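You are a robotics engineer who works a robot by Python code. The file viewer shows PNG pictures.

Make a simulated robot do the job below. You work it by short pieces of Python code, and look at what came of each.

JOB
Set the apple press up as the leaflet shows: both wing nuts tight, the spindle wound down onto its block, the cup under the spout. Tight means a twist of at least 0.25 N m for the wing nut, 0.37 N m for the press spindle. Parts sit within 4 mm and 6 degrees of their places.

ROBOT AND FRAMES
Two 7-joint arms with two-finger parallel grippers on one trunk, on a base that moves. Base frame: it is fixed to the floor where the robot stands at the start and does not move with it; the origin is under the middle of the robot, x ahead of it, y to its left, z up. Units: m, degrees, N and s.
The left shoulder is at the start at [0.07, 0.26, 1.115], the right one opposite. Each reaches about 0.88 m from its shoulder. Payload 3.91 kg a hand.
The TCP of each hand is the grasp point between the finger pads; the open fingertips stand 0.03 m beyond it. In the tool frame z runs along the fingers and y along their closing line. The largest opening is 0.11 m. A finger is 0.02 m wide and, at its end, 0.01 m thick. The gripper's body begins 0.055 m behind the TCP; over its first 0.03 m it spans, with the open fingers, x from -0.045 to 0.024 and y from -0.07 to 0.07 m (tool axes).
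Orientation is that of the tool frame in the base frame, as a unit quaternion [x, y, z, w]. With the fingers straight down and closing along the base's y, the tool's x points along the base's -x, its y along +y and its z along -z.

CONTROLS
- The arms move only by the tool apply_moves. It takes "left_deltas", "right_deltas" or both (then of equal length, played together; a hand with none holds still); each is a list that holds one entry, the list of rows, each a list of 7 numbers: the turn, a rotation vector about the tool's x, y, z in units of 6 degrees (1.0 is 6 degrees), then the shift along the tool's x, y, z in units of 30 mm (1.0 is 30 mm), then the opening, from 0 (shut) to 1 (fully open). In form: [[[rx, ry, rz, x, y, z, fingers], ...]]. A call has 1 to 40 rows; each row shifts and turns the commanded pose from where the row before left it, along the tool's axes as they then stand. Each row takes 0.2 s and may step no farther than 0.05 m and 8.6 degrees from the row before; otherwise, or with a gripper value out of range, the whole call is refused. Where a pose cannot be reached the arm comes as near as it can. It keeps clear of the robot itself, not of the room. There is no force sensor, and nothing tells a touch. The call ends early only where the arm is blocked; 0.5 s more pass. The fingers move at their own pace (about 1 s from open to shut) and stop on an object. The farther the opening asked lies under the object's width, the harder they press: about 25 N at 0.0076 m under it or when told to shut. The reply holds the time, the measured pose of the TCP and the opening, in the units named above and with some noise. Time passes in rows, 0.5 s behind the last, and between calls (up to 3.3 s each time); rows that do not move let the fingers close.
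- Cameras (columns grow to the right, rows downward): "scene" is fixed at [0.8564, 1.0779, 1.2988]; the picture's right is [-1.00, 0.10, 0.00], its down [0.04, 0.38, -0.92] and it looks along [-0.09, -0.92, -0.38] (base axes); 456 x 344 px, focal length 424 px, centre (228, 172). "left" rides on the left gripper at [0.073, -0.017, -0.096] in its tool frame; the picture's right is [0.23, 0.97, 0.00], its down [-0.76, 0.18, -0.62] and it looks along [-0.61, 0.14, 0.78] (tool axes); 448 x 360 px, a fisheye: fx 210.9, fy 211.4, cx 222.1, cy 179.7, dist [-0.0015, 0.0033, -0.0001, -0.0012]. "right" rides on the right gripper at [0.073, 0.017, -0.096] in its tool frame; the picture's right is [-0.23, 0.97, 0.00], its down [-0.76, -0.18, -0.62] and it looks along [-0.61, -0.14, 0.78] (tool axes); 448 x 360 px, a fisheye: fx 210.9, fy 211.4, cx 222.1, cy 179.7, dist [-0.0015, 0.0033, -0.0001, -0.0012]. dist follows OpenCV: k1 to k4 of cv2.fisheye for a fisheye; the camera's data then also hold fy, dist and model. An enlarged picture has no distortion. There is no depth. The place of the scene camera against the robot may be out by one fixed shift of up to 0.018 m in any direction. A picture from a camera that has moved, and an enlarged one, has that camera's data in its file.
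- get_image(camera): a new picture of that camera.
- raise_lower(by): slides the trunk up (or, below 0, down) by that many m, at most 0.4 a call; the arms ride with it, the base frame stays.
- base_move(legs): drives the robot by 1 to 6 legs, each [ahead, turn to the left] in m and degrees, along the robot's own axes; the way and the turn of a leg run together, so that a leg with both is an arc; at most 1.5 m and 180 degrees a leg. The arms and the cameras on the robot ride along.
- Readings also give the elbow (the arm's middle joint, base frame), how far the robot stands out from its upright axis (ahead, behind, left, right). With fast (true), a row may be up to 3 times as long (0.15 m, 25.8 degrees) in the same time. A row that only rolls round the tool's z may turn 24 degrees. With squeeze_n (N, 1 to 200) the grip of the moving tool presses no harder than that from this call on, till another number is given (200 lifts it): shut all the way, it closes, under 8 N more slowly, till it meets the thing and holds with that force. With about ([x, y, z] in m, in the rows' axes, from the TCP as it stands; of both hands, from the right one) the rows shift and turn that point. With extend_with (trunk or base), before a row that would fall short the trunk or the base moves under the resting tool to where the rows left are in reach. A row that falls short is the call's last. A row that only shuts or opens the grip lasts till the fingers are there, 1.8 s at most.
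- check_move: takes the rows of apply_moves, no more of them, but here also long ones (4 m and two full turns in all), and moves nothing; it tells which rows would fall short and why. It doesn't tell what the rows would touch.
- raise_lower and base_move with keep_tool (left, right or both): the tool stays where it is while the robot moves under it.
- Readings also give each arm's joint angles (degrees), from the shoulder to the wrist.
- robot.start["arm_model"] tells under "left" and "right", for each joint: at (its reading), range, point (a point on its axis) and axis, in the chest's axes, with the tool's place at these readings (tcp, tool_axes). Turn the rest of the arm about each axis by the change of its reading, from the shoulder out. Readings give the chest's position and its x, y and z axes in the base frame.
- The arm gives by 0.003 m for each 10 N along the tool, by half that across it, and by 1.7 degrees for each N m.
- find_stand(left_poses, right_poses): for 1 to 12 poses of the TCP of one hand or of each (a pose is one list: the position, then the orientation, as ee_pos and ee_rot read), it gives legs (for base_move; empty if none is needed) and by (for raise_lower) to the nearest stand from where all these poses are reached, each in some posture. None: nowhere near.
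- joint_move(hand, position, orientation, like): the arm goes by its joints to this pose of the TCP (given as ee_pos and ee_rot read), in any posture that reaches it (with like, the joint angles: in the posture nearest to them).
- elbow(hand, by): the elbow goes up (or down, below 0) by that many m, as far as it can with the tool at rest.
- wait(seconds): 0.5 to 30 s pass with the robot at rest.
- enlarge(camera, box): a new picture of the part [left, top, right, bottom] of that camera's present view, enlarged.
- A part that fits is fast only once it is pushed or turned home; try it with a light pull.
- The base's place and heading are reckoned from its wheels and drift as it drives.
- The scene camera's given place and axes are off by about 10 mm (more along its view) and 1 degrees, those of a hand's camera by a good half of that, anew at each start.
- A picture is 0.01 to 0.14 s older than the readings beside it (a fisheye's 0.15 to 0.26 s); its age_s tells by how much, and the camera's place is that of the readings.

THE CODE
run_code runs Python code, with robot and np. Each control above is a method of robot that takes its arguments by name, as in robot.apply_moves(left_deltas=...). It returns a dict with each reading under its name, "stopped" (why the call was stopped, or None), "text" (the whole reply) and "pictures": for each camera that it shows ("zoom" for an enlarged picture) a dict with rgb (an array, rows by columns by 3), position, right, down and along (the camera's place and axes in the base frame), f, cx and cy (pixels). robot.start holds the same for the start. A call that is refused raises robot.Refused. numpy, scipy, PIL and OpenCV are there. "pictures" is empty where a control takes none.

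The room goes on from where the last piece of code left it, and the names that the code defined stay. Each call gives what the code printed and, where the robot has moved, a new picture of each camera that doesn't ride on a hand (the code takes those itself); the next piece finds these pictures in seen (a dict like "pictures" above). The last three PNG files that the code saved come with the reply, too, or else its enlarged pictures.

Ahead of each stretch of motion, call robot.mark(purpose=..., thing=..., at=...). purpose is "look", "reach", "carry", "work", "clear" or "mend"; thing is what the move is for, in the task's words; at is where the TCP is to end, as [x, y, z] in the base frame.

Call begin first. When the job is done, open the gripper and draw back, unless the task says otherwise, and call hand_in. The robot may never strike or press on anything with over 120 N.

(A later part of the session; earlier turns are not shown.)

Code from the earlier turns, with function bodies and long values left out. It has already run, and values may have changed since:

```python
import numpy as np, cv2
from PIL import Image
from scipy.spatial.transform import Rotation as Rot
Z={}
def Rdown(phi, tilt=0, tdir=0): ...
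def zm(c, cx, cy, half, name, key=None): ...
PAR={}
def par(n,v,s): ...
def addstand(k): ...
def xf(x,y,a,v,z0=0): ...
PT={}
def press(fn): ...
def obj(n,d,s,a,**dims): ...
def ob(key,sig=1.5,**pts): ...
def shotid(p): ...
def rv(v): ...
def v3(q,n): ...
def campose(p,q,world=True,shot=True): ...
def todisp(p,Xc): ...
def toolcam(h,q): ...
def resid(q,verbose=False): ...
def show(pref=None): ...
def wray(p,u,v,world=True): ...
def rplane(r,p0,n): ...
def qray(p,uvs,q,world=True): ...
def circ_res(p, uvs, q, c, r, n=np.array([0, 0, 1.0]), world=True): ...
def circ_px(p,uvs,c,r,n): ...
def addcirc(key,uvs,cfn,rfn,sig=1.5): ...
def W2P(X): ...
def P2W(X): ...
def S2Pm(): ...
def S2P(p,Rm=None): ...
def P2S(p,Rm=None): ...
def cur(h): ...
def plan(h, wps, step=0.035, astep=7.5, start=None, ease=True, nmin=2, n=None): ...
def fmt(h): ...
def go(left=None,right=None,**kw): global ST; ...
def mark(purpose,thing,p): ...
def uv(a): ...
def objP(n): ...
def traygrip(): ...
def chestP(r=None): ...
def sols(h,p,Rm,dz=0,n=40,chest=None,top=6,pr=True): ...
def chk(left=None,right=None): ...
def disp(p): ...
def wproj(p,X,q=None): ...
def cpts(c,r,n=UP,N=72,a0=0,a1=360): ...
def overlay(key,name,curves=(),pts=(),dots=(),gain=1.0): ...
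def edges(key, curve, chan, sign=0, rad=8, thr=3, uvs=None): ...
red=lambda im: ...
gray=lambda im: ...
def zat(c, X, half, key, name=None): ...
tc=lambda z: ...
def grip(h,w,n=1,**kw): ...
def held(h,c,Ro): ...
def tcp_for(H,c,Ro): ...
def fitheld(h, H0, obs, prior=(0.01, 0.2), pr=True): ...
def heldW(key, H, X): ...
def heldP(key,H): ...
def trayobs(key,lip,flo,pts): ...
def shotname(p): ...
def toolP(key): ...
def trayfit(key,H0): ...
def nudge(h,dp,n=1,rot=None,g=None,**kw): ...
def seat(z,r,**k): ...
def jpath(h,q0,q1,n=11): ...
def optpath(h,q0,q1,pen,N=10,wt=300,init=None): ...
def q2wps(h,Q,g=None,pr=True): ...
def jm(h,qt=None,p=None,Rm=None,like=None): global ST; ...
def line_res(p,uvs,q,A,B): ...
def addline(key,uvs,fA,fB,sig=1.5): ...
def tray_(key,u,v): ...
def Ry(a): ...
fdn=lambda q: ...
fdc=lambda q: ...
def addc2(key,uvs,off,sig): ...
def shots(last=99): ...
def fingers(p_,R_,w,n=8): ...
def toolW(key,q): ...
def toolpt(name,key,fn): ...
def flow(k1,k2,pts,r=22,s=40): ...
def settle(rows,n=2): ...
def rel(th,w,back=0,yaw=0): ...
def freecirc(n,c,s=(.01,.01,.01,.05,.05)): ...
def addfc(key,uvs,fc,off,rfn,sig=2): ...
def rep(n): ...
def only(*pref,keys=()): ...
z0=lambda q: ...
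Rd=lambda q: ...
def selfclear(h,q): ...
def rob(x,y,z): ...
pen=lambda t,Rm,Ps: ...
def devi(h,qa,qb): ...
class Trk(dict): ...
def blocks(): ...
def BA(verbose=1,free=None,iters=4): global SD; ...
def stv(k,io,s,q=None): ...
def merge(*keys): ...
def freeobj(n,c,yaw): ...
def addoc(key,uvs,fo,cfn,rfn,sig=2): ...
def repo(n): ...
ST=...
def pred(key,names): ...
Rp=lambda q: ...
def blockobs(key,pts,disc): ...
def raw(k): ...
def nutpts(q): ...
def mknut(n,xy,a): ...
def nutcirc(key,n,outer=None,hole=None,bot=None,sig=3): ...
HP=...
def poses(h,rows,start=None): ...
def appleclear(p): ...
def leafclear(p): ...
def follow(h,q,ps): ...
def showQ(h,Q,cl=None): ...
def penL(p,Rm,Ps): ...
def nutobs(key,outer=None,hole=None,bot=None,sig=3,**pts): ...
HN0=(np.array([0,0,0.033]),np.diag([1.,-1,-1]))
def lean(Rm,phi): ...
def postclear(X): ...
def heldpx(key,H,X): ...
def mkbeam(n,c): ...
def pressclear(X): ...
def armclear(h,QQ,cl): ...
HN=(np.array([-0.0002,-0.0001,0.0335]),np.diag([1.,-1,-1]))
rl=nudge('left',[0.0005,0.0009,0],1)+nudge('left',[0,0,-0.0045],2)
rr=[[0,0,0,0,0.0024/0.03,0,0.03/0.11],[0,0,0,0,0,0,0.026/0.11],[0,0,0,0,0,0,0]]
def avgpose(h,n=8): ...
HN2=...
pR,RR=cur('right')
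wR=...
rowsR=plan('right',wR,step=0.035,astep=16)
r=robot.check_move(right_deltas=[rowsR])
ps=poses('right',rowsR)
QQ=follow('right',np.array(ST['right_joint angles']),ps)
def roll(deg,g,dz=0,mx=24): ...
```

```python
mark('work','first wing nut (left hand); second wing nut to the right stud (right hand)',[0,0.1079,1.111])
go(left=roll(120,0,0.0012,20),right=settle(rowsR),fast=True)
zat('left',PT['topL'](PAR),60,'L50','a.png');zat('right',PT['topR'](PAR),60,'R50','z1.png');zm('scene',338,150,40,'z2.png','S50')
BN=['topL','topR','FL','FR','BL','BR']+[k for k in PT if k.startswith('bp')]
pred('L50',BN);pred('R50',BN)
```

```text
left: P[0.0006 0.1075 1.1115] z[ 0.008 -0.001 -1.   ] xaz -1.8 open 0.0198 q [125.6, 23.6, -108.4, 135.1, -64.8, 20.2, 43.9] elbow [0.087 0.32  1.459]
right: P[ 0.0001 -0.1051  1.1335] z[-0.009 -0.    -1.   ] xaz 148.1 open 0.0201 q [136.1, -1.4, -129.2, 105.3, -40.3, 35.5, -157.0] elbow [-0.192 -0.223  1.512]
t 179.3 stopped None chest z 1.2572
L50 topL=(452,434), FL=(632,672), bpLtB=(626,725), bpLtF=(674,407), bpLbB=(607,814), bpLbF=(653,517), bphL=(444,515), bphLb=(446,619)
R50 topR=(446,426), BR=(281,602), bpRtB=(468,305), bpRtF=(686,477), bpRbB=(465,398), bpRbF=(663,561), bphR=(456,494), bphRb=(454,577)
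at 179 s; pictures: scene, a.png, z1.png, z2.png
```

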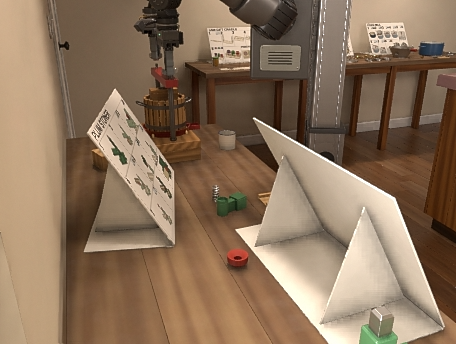

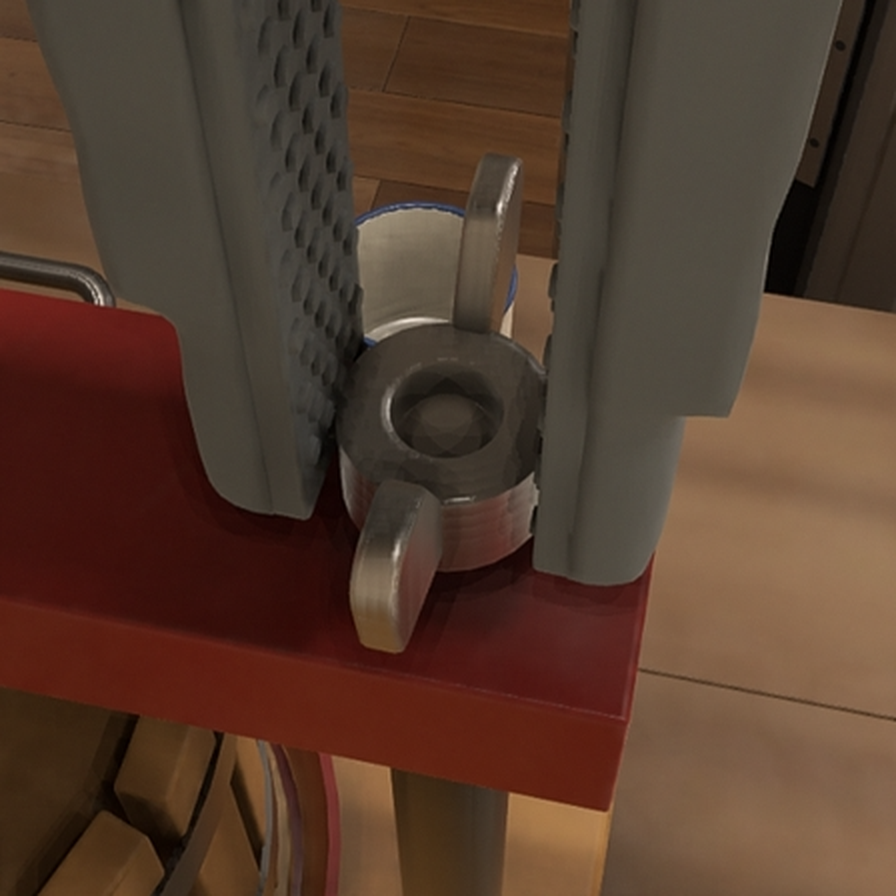

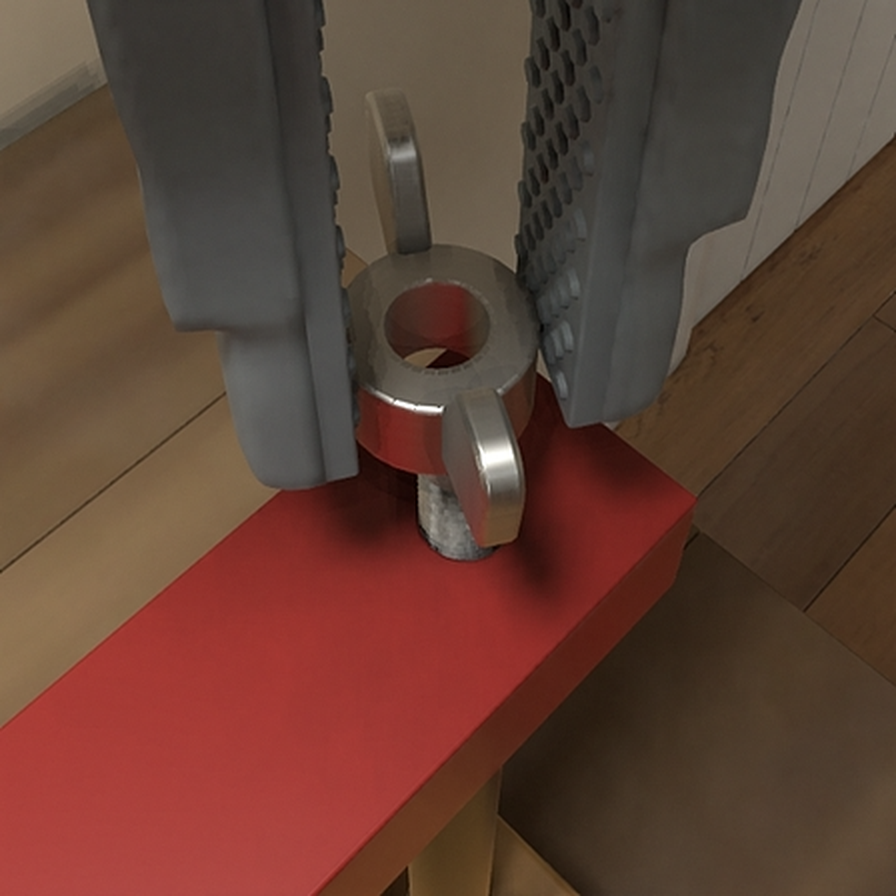

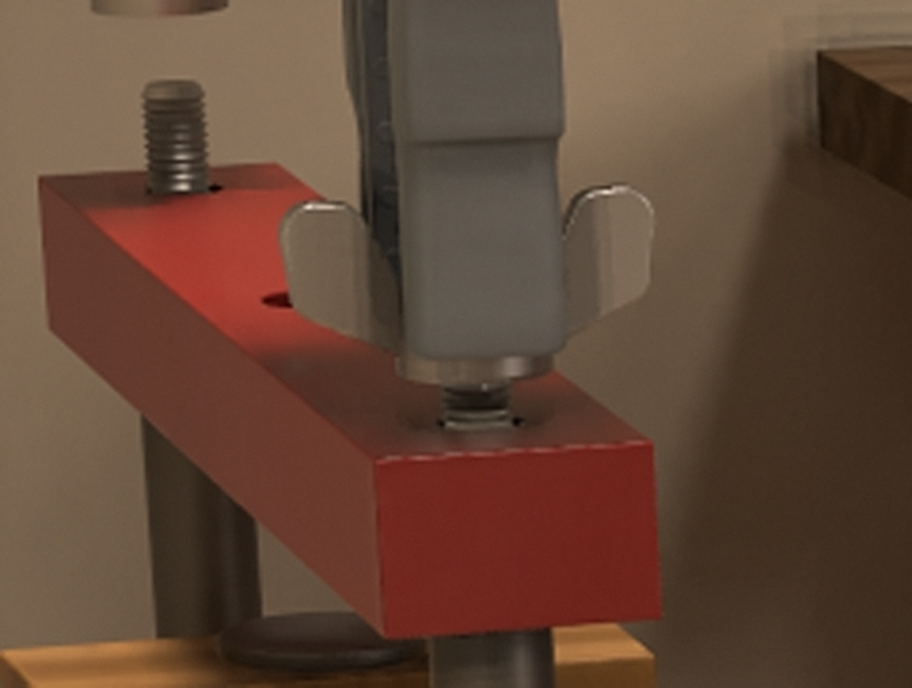

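```python
ob('R50',2,bpRtF=(696,497),bpRbF=(671,585))
addline('R50',[(0,728),(140,608),(280,490)],PT['bpLtB'],PT['bpRtB'],2)
addline('R50',[(315,893),(500,700),(600,595)],PT['bpLtF'],PT['bpRtF'],2)
addline('R50',[(605,425),(650,461)],PT['bpRtB'],PT['bpRtF'],2)
addcirc('R50',[(419,530),(432,550),(460,562),(490,556)],PT['bphR'],lambda q:q['bme'],3)
ob('L50',2,bpLtB=(628,718),bpLbB=(608,810))
addline('L50',[(0,598),(300,655),(500,694)],PT['bpLtB'],PT['bpRtB'],2);addline('L50',[(0,288),(160,313)],PT['bpLtF'],PT['bpRtF'],2);addline('L50',[(653,555),(640,640)],PT['bpLtF'],PT['bpLtB'],2)
BA();HN2=(np.array([-0.0007,0.0003,0.0335]),np.diag([1.,-1,-1]))
c_,R_=heldP('R50',HN2);print('nut',np.round(c_*1000,1),Rot.from_matrix(R_).as_euler('xyz',degrees=True),'stud',np.round(W2P(PT['topR'](PAR))*1000,1))
print(np.round(wproj(Z['S50'],P2W(c_))),'vs (160,4)')
c_,R_=heldP('L50',HN);print('nutL',np.round(c_*1000,1),Rot.from_matrix(R_).as_euler('xyz',degrees=True));print(np.round(wproj(Z['S50'],P2W(c_))),'vs (475.5,371)')
print('beam top',W2P(PT['bphL'](PAR)))
for k in('L50','R50'):
    p,Rm=toolP(k);print(k,np.round(p,4),np.round(Rm[:,2],4),np.degrees(np.arctan2(Rm[1,0],Rm[0,0])))
st=[P2W([0.0048*np.cos(a),-0.1079+0.0048*np.sin(a),z]) for a in np.linspace(0,6.28,24) for z in (1.069,1.0845)]
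overlay('R50','a.png',[np.array(st)])
```

```text
L1base fiR [-3.8 -0.1]
R1base fiR [3.9 0.1]
R1base hobFR [0.1 4.5]
R21c bkBR [-4.8 -5.9]
L28n n1Eml [13.9 21. ]
rms 0.71
nut [   0.8 -106.1 1099. ] [  0.3131  -0.2261 147.9051] stud [   0.  -107.9 1085.7]
[[163.  -3.]] vs (160,4)
nutL [   0.6  107.5 1077.6] [-0.132  -0.2538 -1.9468]
[[470. 366.]] vs (475.5,371)
beam top [-0.0004  0.107   1.0698]
L50 [0.0007 0.1074 1.1111] [ 0.0043 -0.0025 -1.    ] -1.9468060881751048
R50 [ 0.0002 -0.1059  1.1325] [-0.0062 -0.0025 -1.    ] 147.90507940299742
at 179 s; pictures: a.png
```

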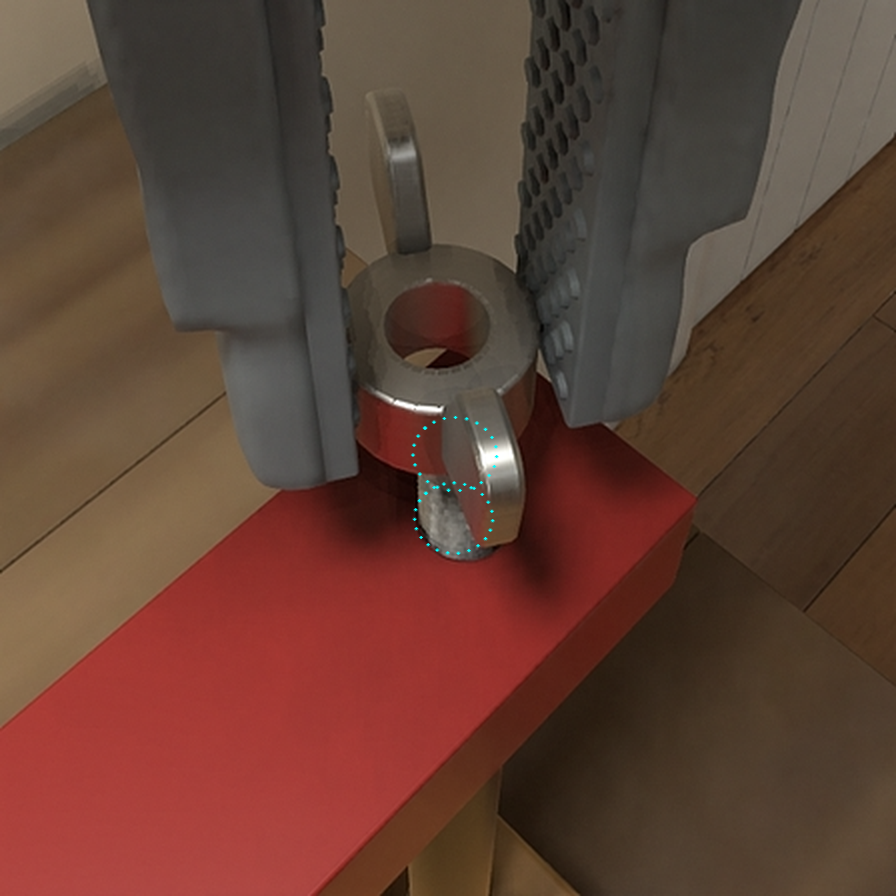

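```python
def pad(rows,n): return rows+[[0]*6+[rows[-1][6]]]*(n-len(rows))
def chk2(l,r):
    n=max(len(l),len(r));t=robot.check_move(left_deltas=[pad(l,n)],right_deltas=[pad(r,n)])['text'];print('CHK',t);return 'short' not in t
Rt=Rdown(156);p0,R0=toolP('R50');pt=np.array([-0.0005,-0.1077,1.0857+0.0025])-Rt@HN2[0]
rr=plan('right',[(pt+[0,0,0.003],Rt,None),(pt,Rt,None)],start=(p0,R0),n=4)
rl=roll(210,0,0.0005,23.4)
if chk2(rl,rr):
    mark('work','wing nuts',[0,0.1079,1.110])
    go(left=settle(rl),right=settle(rr),fast=True)
    zat('left',PT['topL'](PAR),60,'L51','a.png');zat('right',PT['topR'](PAR),60,'R51','z1.png');zm('scene',338,150,40,'z2.png','S51')
    pred('L51',BN);pred('R51',BN)
```

```text
CHK every row is in reach
left: P[-0.0002  0.1069  1.1112] z[ 0.007  0.001 -1.   ] xaz 148.4 open 0.0198 q [124.0, 24.0, -106.1, 135.3, -67.0, 20.4, -165.6] elbow [0.09  0.321 1.448]
right: P[-0.0024 -0.1096  1.121 ] z[-0.003 -0.003 -1.   ] xaz 156.0 open 0.0201 q [135.5, -1.6, -130.7, 106.1, -38.7, 33.7, -164.6] elbow [-0.192 -0.226  1.51 ]
t 181.9 stopped None chest z 1.2544
L51 topL=(448,438), BL=(242,706), bpLtB=(214,436), bpLtF=(297,752), bpLbB=(238,546), bpLbF=(315,841), bphL=(457,526), bphLb=(456,632)
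R51 topR=(450,428), BR=(339,613), bpRtB=(508,311), bpRtF=(714,518), bpRbB=(504,412), bpRbF=(689,609), bphR=(462,506), bphRb=(462,597)
at 182 s; pictures: scene, a.png, z1.png, z2.png
```

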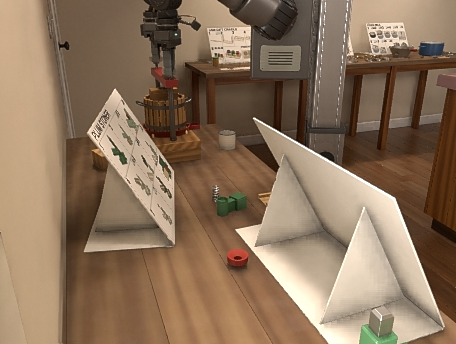

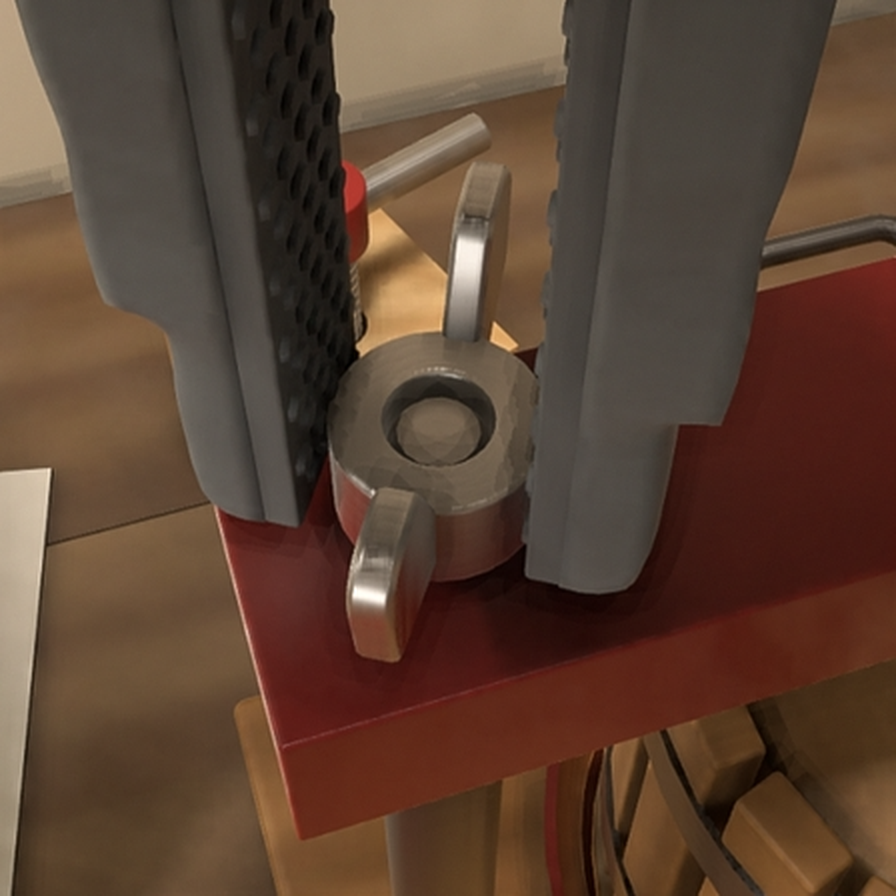

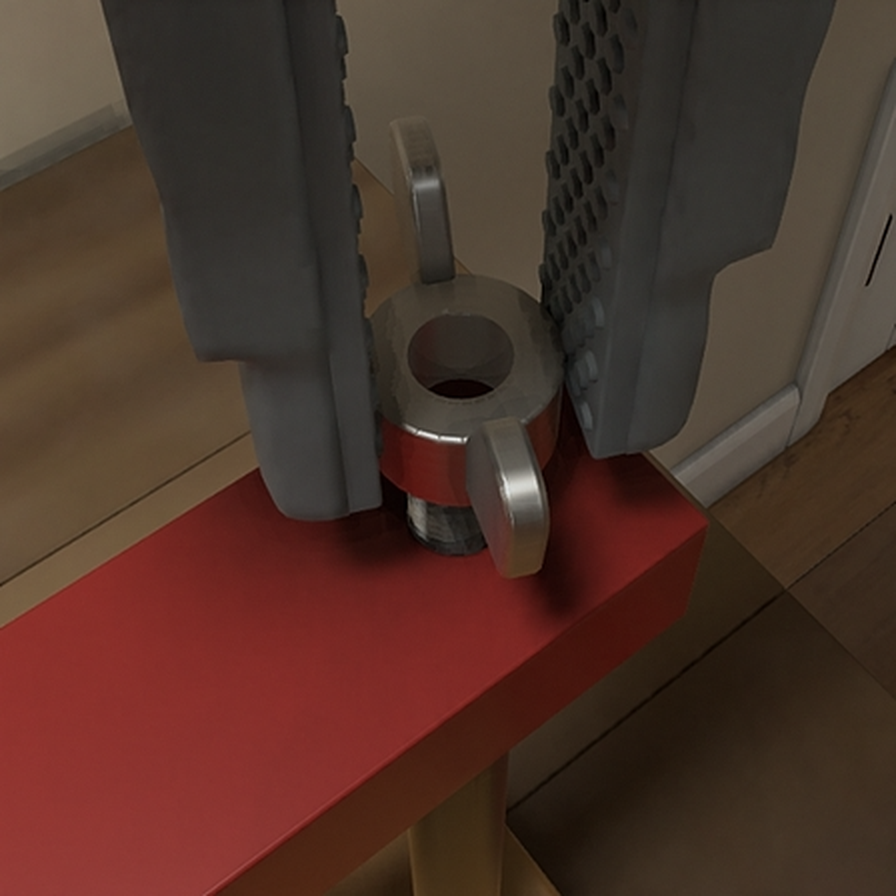

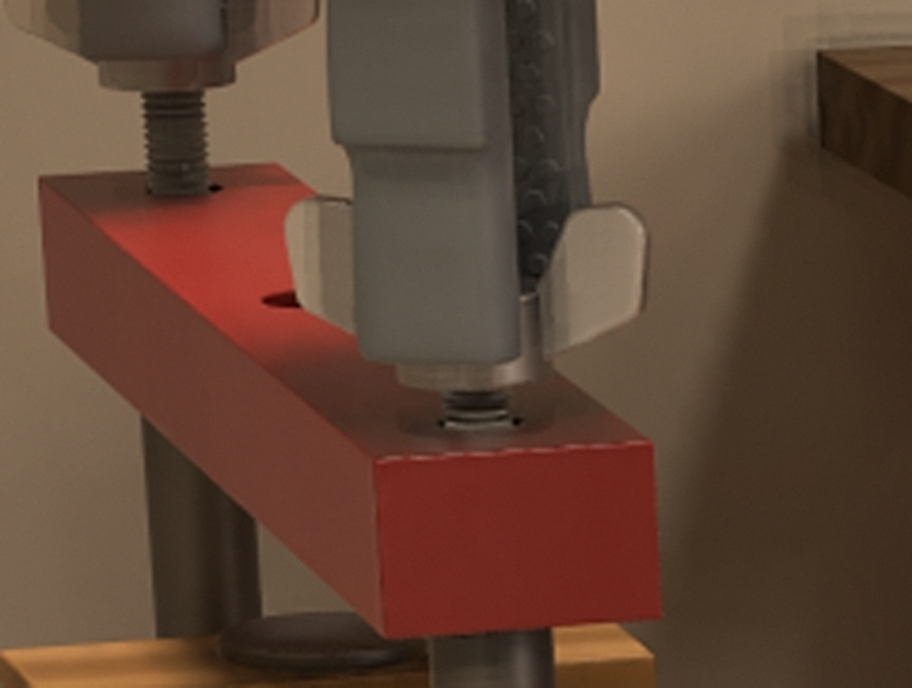

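```python
ob('R51',2,bpRtF=(708,521),bpRbF=(685,615))
addline('R51',[(0,630),(130,548),(258,468)],PT['bpLtB'],PT['bpRtB'],2)
addline('R51',[(207,895),(400,755),(500,682)],PT['bpLtF'],PT['bpRtF'],2)
addline('R51',[(642,455),(675,488)],PT['bpRtB'],PT['bpRtF'],2)
addcirc('R51',[(408,520),(420,543),(455,557),(482,551)],PT['bphR'],lambda q:q['bme'],3)
ob('L51',2,bpLtF=(282,747),bpLbF=(301,839));ob('L51',3,BL=(236,708))
addline('L51',[(896,570),(600,656),(400,714)],PT['bpLtF'],PT['bpRtF'],2);addline('L51',[(758,292),(896,258)],PT['bpLtB'],PT['bpRtB'],2);addline('L51',[(217,510),(250,630)],PT['bpLtF'],PT['bpLtB'],2)
BA(0)
c_,R_=heldP('R51',HN2);print('nut',np.round(c_*1000,1),Rot.from_matrix(R_).as_euler('xyz',degrees=True),'stud',np.round(W2P(PT['topR'](PAR))*1000,1))
print(np.round(wproj(Z['S51'],P2W(c_))),'vs (167.5,79)')
c_,R_=heldP('L51',HN);print('nutL',np.round(c_*1000,1),Rot.from_matrix(R_).as_euler('xyz',degrees=True));print(np.round(wproj(Z['S51'],P2W(c_))),'vs (475.5,376)')
st=[P2W([0.0048*np.cos(a),-0.1079+0.0048*np.sin(a),z]) for a in np.linspace(0,6.28,24) for z in (1.069,1.0845)]
overlay('R51','a.png',[np.array(st)],gain=1.6)
```

```text
rms 0.71
nut [  -0.7 -109.5 1087.3] [  0.2034  -0.0396 155.9462] stud [  -0.  -107.9 1085.7]
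[[174.  72.]] vs (167.5,79)
nutL [  -0.6  107.8 1077.5] [ -0.1275   0.3797 148.3649]
[[480. 367.]] vs (475.5,376)
at 182 s; pictures: a.png
```

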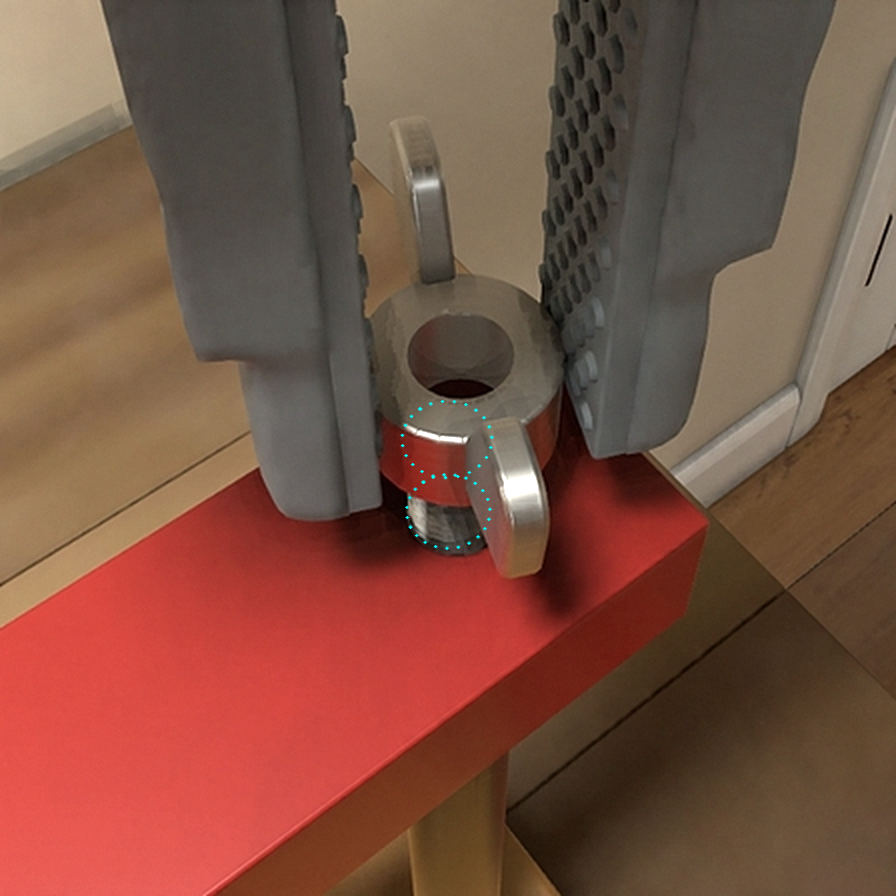

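```python
OPEN=0.058
def grow(g): return [[0,0,0,0,0,0,g/0.11]]
rl=grow(OPEN)+roll(-332,OPEN)+grow(OPEN)+grow(0)
rr=grow(0)+nudge('right',[-0.0005,0.0016,0],1)+grow(0)+nudge('right',[0,0,-0.0095],5)
if chk2(rl,rr):
    go(left=rl,right=rr)
    zat('left',PT['topL'](PAR),60,'L52','a.png');zat('right',PT['topR'](PAR),60,'R52','z1.png');zm('scene',338,150,40,'z2.png','S52')
```

```text
CHK every row is in reach
left: P[-0.0016  0.1082  1.1106] z[ 0.006  0.008 -1.   ] xaz 120.5 open 0.019 q [126.8, 23.0, -110.4, 135.1, -63.0, 20.3, 166.4] elbow [0.08  0.317 1.462]
right: P[-0.002  -0.1067  1.1138] z[-0.003 -0.003 -1.   ] xaz 156.0 open 0.0201 q [134.5, -2.0, -130.8, 106.3, -38.6, 32.6, -164.2] elbow [-0.184 -0.225  1.508]
t 186.8 stopped None chest z 1.2548
at 187 s; pictures: scene, a.png, z1.png, z2.png
```

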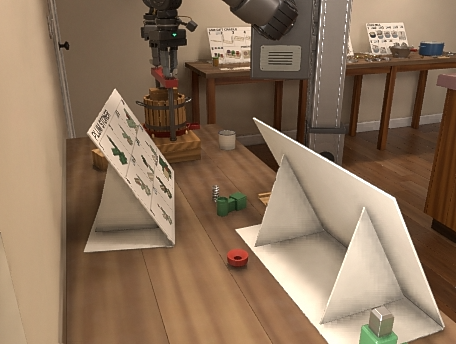

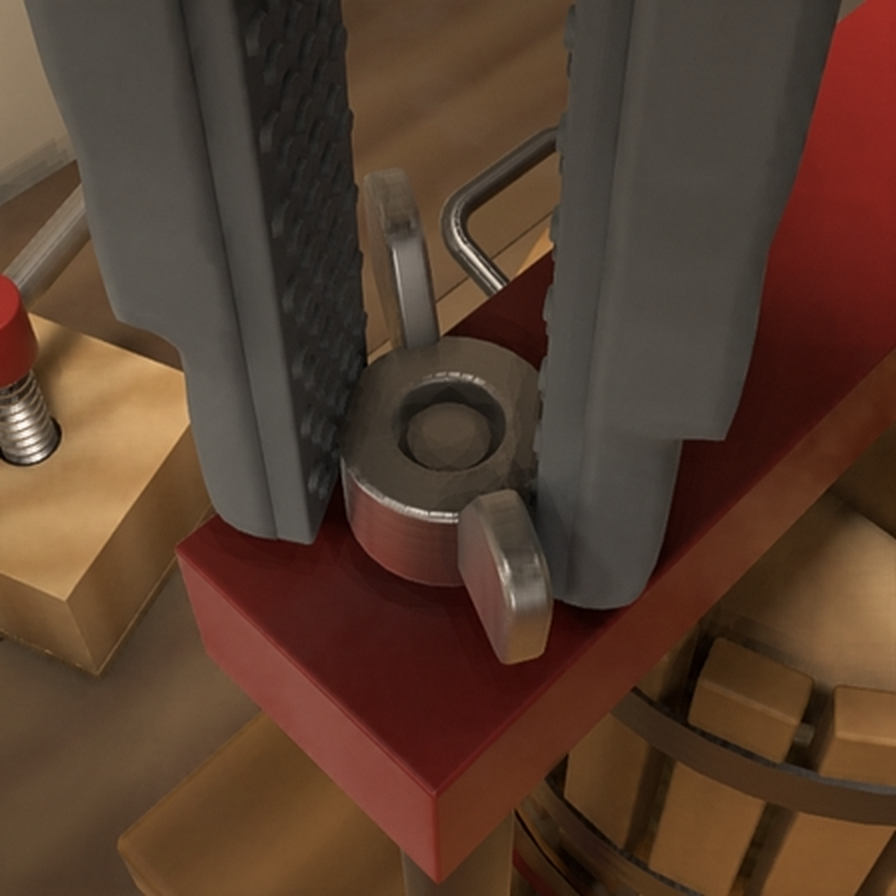

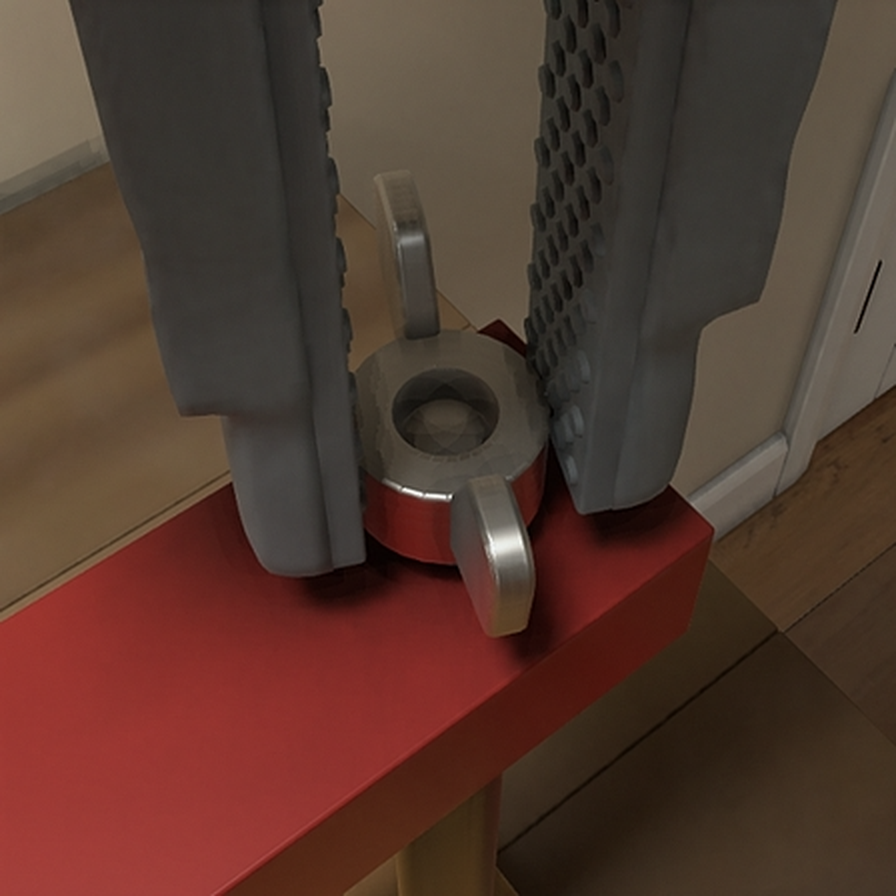

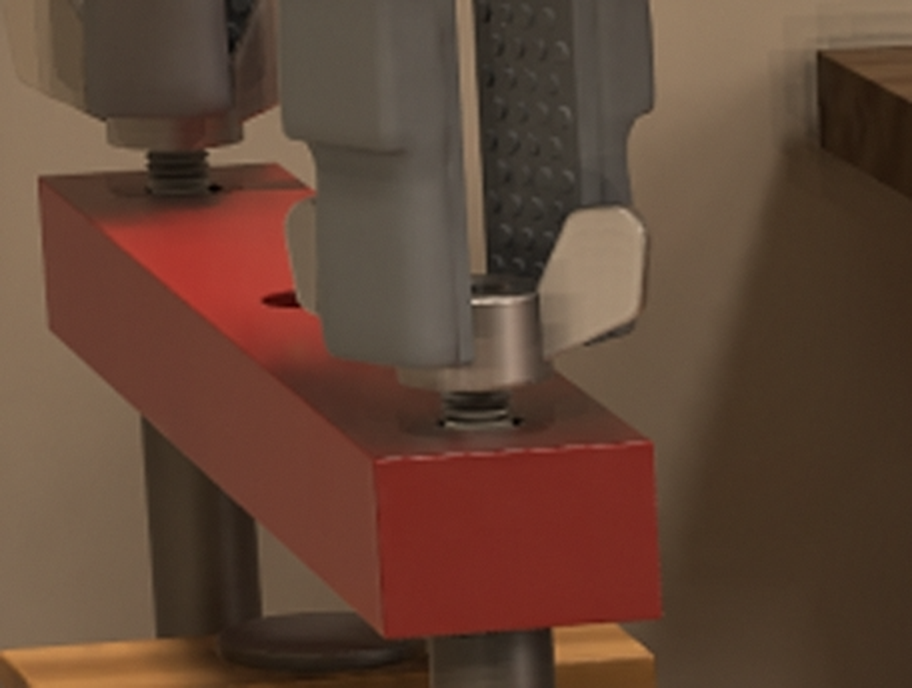

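```python
def ecc(key,u,v,z=0.0335):
    o,d=tray_(key,u,v);X=o+d*(z-PAR['nth']-o[2])/d[2];return X[:2]
print('ref L41',np.round(ecc('L41',457,426)*1000,1),'L49',np.round(ecc('L49',456,409)*1000,1),'L52',np.round(ecc('L52',452,421)*1000,1))
print('ref R48',np.round(ecc('R48',464,452,0.0342)*1000,1),'R52',np.round(ecc('R52',446,412,0.0342)*1000,1))
def roll(deg,g,dz=0,mx=24,e=(0,0)):
    n=int(np.ceil(abs(deg)/mx));a=np.radians(deg/n);e=np.array(e,float);s=e-np.array([[np.cos(a),-np.sin(a)],[np.sin(a),np.cos(a)]])@e
    return [[0,0,deg/n/6,float(s[0]/0.03),float(s[1]/0.03),dz/n/0.03,g/0.11]]*n
```

```text
ref L41 [-0.3 -0.3] L49 [-0.5 -0.2] L52 [-1.8 -0.2]
ref R48 [-1.4  0.2] R52 [-1.1  0.3]
at 187 s; pictures: none, as the robot has not moved
```

```python
PITCH=0.0015
def zeros(n,g): return [[0,0,0,0,0,0,g/0.11]]*n
def shiftxy(rows,e):
    r=list(rows[0]);r[3]+=e[0]/0.03;r[4]+=e[1]/0.03;return [r]+rows[1:]
def cycle(S,B,E,run=True):
    # S: stroke deg per hand, B: wind-back deg per hand, E: eccentricity per hand; strokes end together
    st={h:roll(S[h],0,PITCH*S[h]/360,e=E[h]) for h in S};n=max(len(v) for v in st.values())
    bk={h:shiftxy(roll(-B[h],OPEN),E[h]) for h in S};m=max(len(v) for v in bk.values())+1
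    R_={h:zeros(n-len(st[h]),0)+st[h]+zeros(1,0)+grow(OPEN)+bk[h]+zeros(m-len(bk[h]),OPEN)+grow(0) for h in S}
    if len(S)==2:
        CB=np.array([[0.075,0,-0.1],[0.09,0,-0.11],[0.05,0,-0.125],[0.0,0.055,-0.08],[0,-0.055,-0.08],[-0.03,0,-0.08]])
        d=[min(np.linalg.norm((p+Rm@(a+[0,-0.017*(a[0]>0.04),0]))-(p2+R2@(b+[0,0.017*(b[0]>0.04),0]))) for a in CB for b in CB) for (p,Rm),(p2,R2) in zip(poses('left',R_['left']),poses('right',R_['right']))]
        print('hands apart',round(min(d),3))
        if min(d)<0.06: return None
    if run: go(**R_,fast=True)
    return R_
def look(i):
    zat('left',PT['topL'](PAR),60,'L%d'%i);zat('right',PT['topR'](PAR),60,'R%d'%i);zm('scene',338,150,40,'z2.png','S%d'%i)
    W=Image.new('RGB',(1200,600));W.paste(raw('L%d'%i).crop((150,150,750,750)),(0,0));W.paste(raw('R%d'%i).crop((150,150,750,750)),(600,0));W.save('a.png')
mark('work','wing nuts',[0,0.1079,1.109])
cycle(dict(left=332,right=330),dict(left=236,right=330),dict(left=(-0.0015,0),right=(-0.0009,0.0002)))
look(53)
```

```text
hands apart 0.082
left: P[-0.0013  0.1071  1.1088] z[ 0.002  0.004 -1.   ] xaz 24.2 open 0.019 q [125.7, 23.1, -109.2, 134.9, -64.1, 20.2, 70.1] elbow [0.085 0.317 1.459]
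right: P[-0.0009 -0.1076  1.1108] z[ 0.004  0.001 -1.   ] xaz 156.1 open 0.019 q [134.5, -2.0, -131.4, 106.7, -37.6, 31.9, -164.0] elbow [-0.184 -0.225  1.508]
t 194.1 stopped None chest z 1.2548
at 194 s; pictures: scene, z2.png, a.png
```

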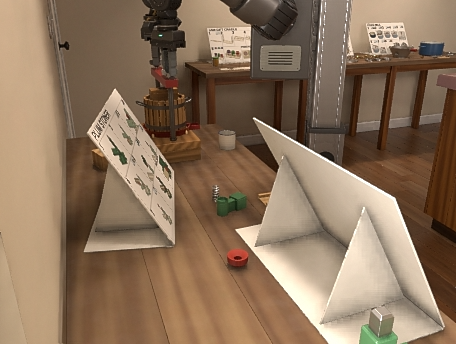

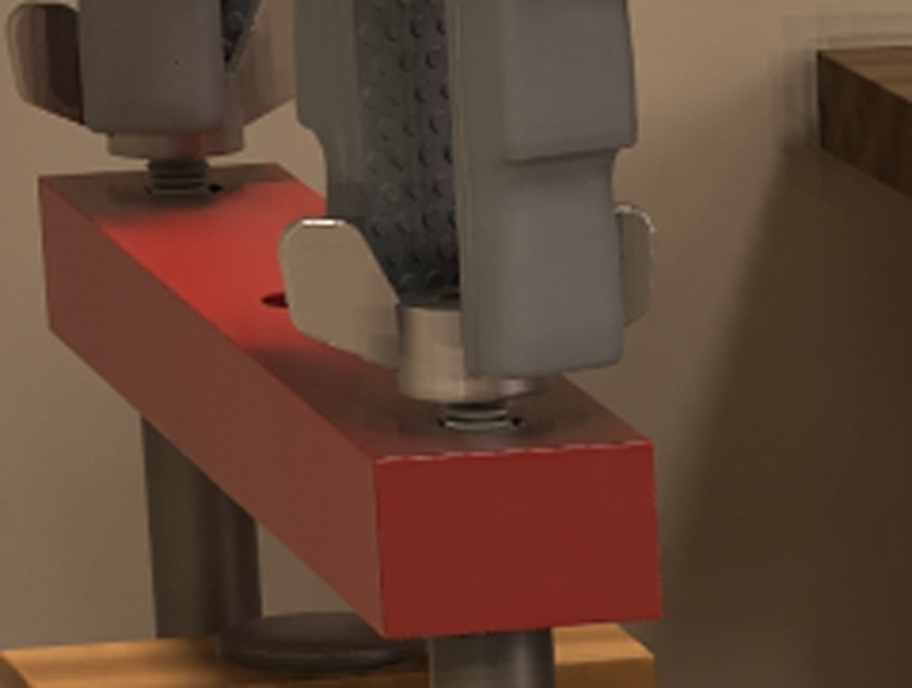

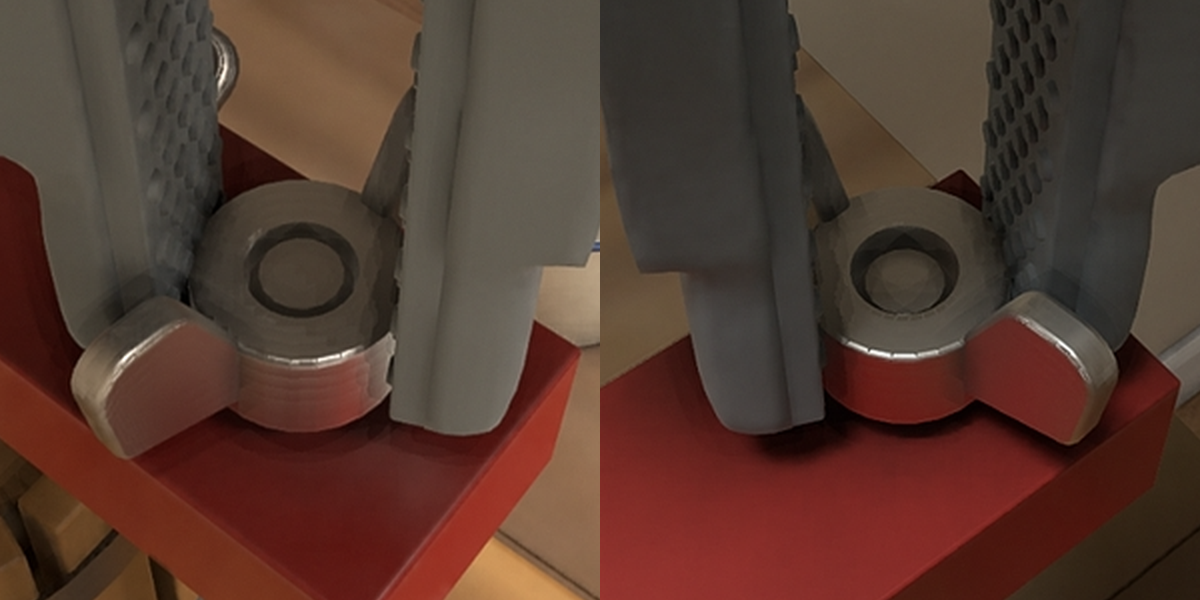

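```python
def E2(i,l,r):
    eL=ecc('L%d'%i,l[0]+150,l[1]+150)+[0.0003,0.0002];eR=ecc('R%d'%i,r[0]-450,r[1]+150,0.0338)+[0.0003,-0.0002];print('ecc',np.round(eL*1000,1),np.round(eR*1000,1));return dict(left=eL*0.8,right=eR*0.8)
PITCH=0.0016
cycle(dict(left=236,right=330),dict(left=332,right=238),E2(53,(303,269),(905,269)))
look(54)
```

```text
ecc [ 1. -0.] [-0.5  0. ]
hands apart 0.082
left: P[0.0005 0.1056 1.1072] z[ 0.005  0.006 -1.   ] xaz 120.6 open 0.0201 q [126.4, 22.8, -110.4, 134.7, -63.1, 20.1, 166.2] elbow [0.082 0.316 1.46 ]
right: P[ 0.     -0.1077  1.1116] z[ 0.001 -0.002 -1.   ] xaz 63.8 open 0.019 q [133.1, -1.1, -129.0, 106.1, -41.2, 31.6, -73.1] elbow [-0.182 -0.232  1.5  ]
t 201.6 stopped None chest z 1.2539
at 202 s; pictures: scene, z2.png, a.png
```

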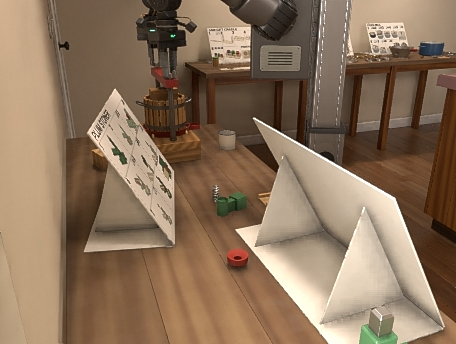

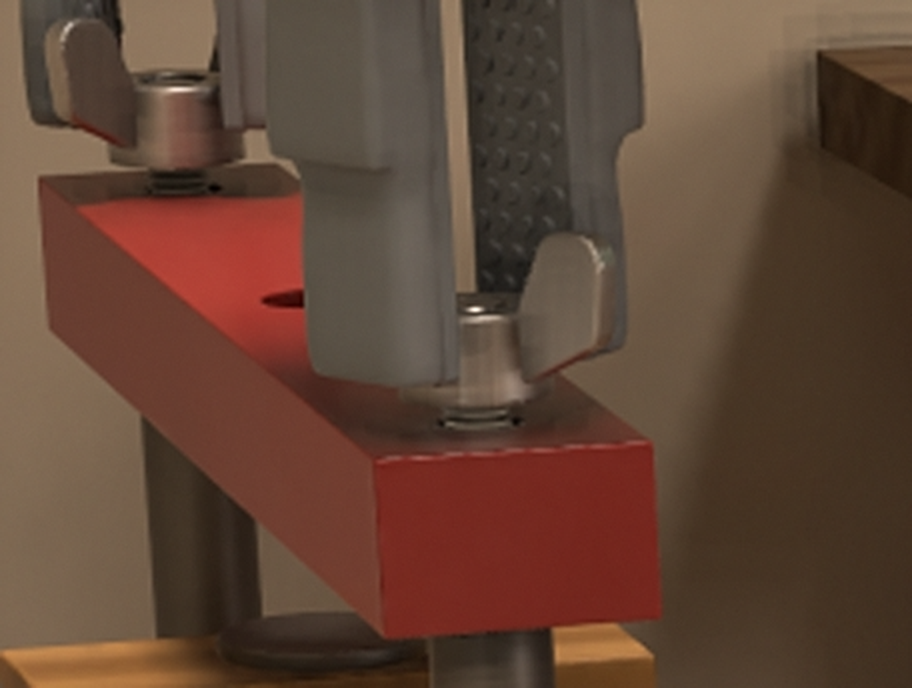

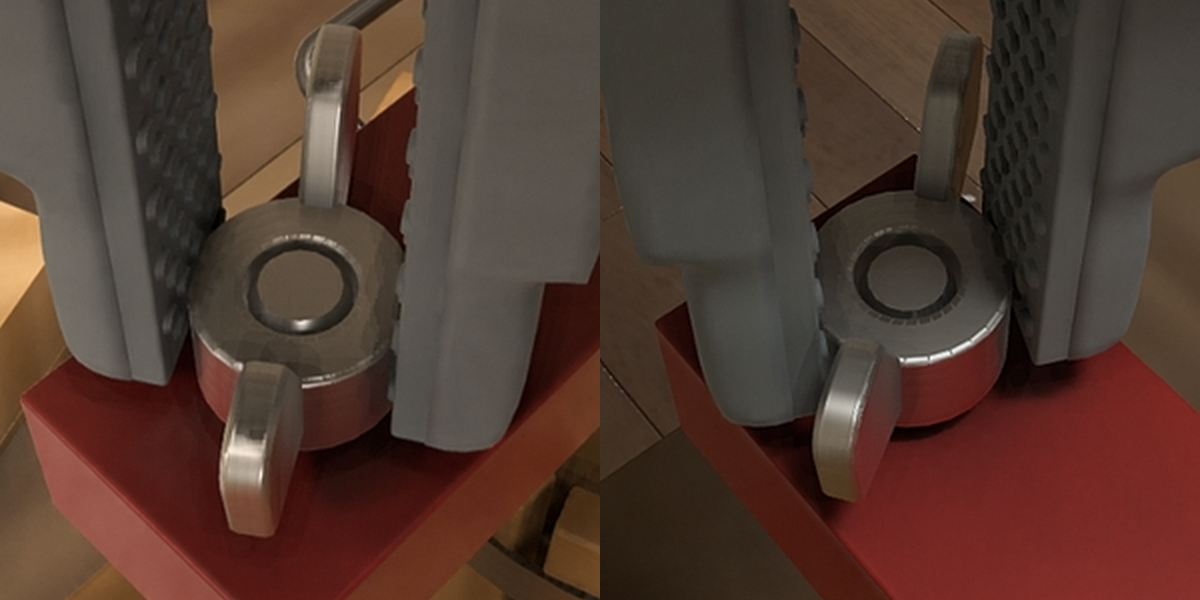

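```python
PITCH=0.00175
cycle(dict(left=332,right=238),dict(left=332,right=330),E2(54,(301,285),(907,278)))
look(55)
```

```text
ecc [1.1 0.1] [1.4 0.3]
hands apart 0.093
left: P[0.0001 0.1081 1.1071] z[ 0.004  0.002 -1.   ] xaz 120.5 open 0.02 q [126.3, 23.0, -110.6, 135.0, -62.9, 19.7, 166.2] elbow [0.082 0.316 1.46 ]
right: P[ 0.0001 -0.1075  1.1064] z[ 0.004 -0.006 -1.   ] xaz 156.2 open 0.0198 q [134.5, -2.5, -131.9, 106.4, -37.2, 31.8, -164.0] elbow [-0.183 -0.223  1.502]
t 209.1 stopped None chest z 1.2541
at 209 s; pictures: scene, z2.png, a.png
```

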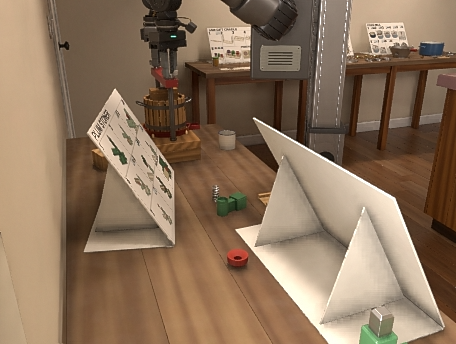

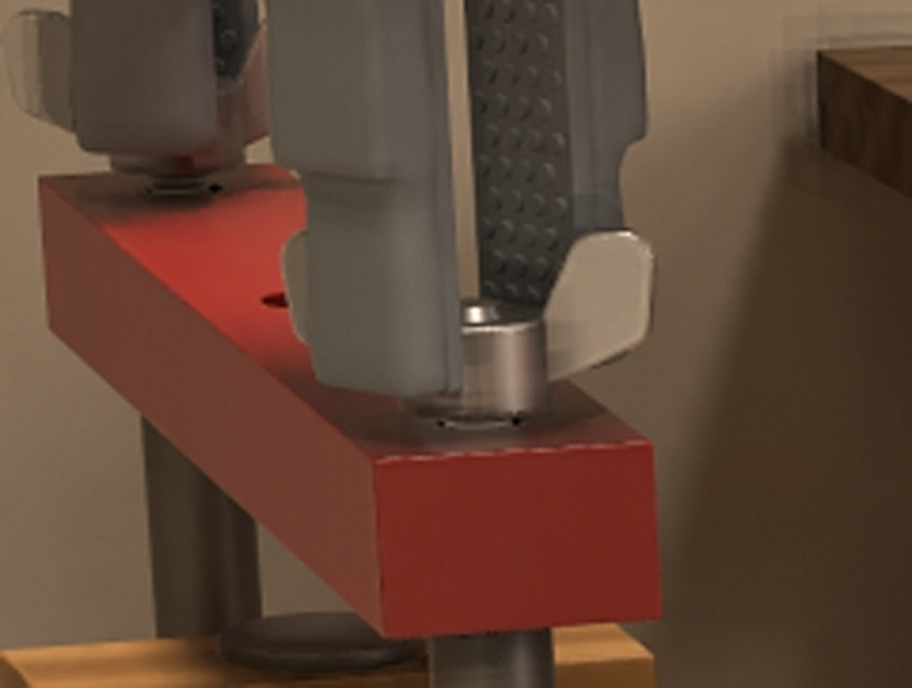

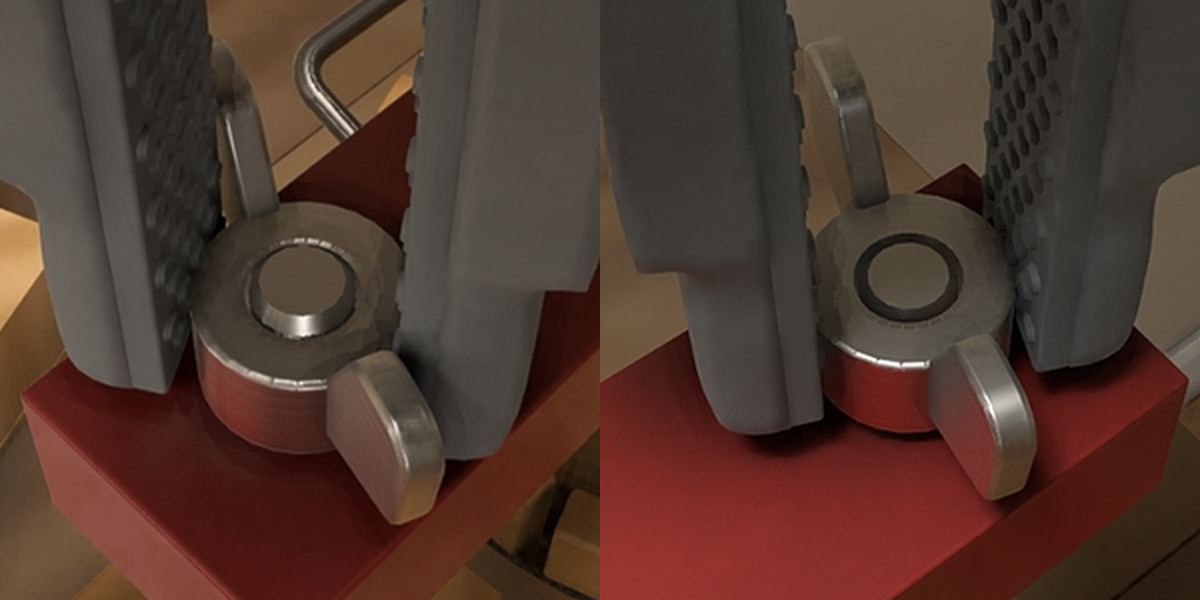

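```python
PITCH=0.0013
cycle(dict(left=332,right=330),dict(left=238,right=326),E2(55,(303,289),(909,280)))
look(56)
```

```text
ecc [0.6 0.1] [ 0.8 -0.1]
hands apart 0.084
left: P[0.001  0.1088 1.1047] z[ 0.001  0.006 -1.   ] xaz 26.6 open 0.0187 q [124.9, 23.3, -109.5, 134.9, -64.3, 19.5, 72.1] elbow [0.088 0.319 1.454]
right: P[ 0.0001 -0.1083  1.1061] z[ 0.002 -0.001 -1.   ] xaz 152.2 open 0.0198 q [133.3, -1.7, -130.3, 106.4, -39.5, 31.2, -160.7] elbow [-0.183 -0.232  1.502]
t 217.1 stopped None chest z 1.256
at 217 s; pictures: scene, z2.png, a.png
```

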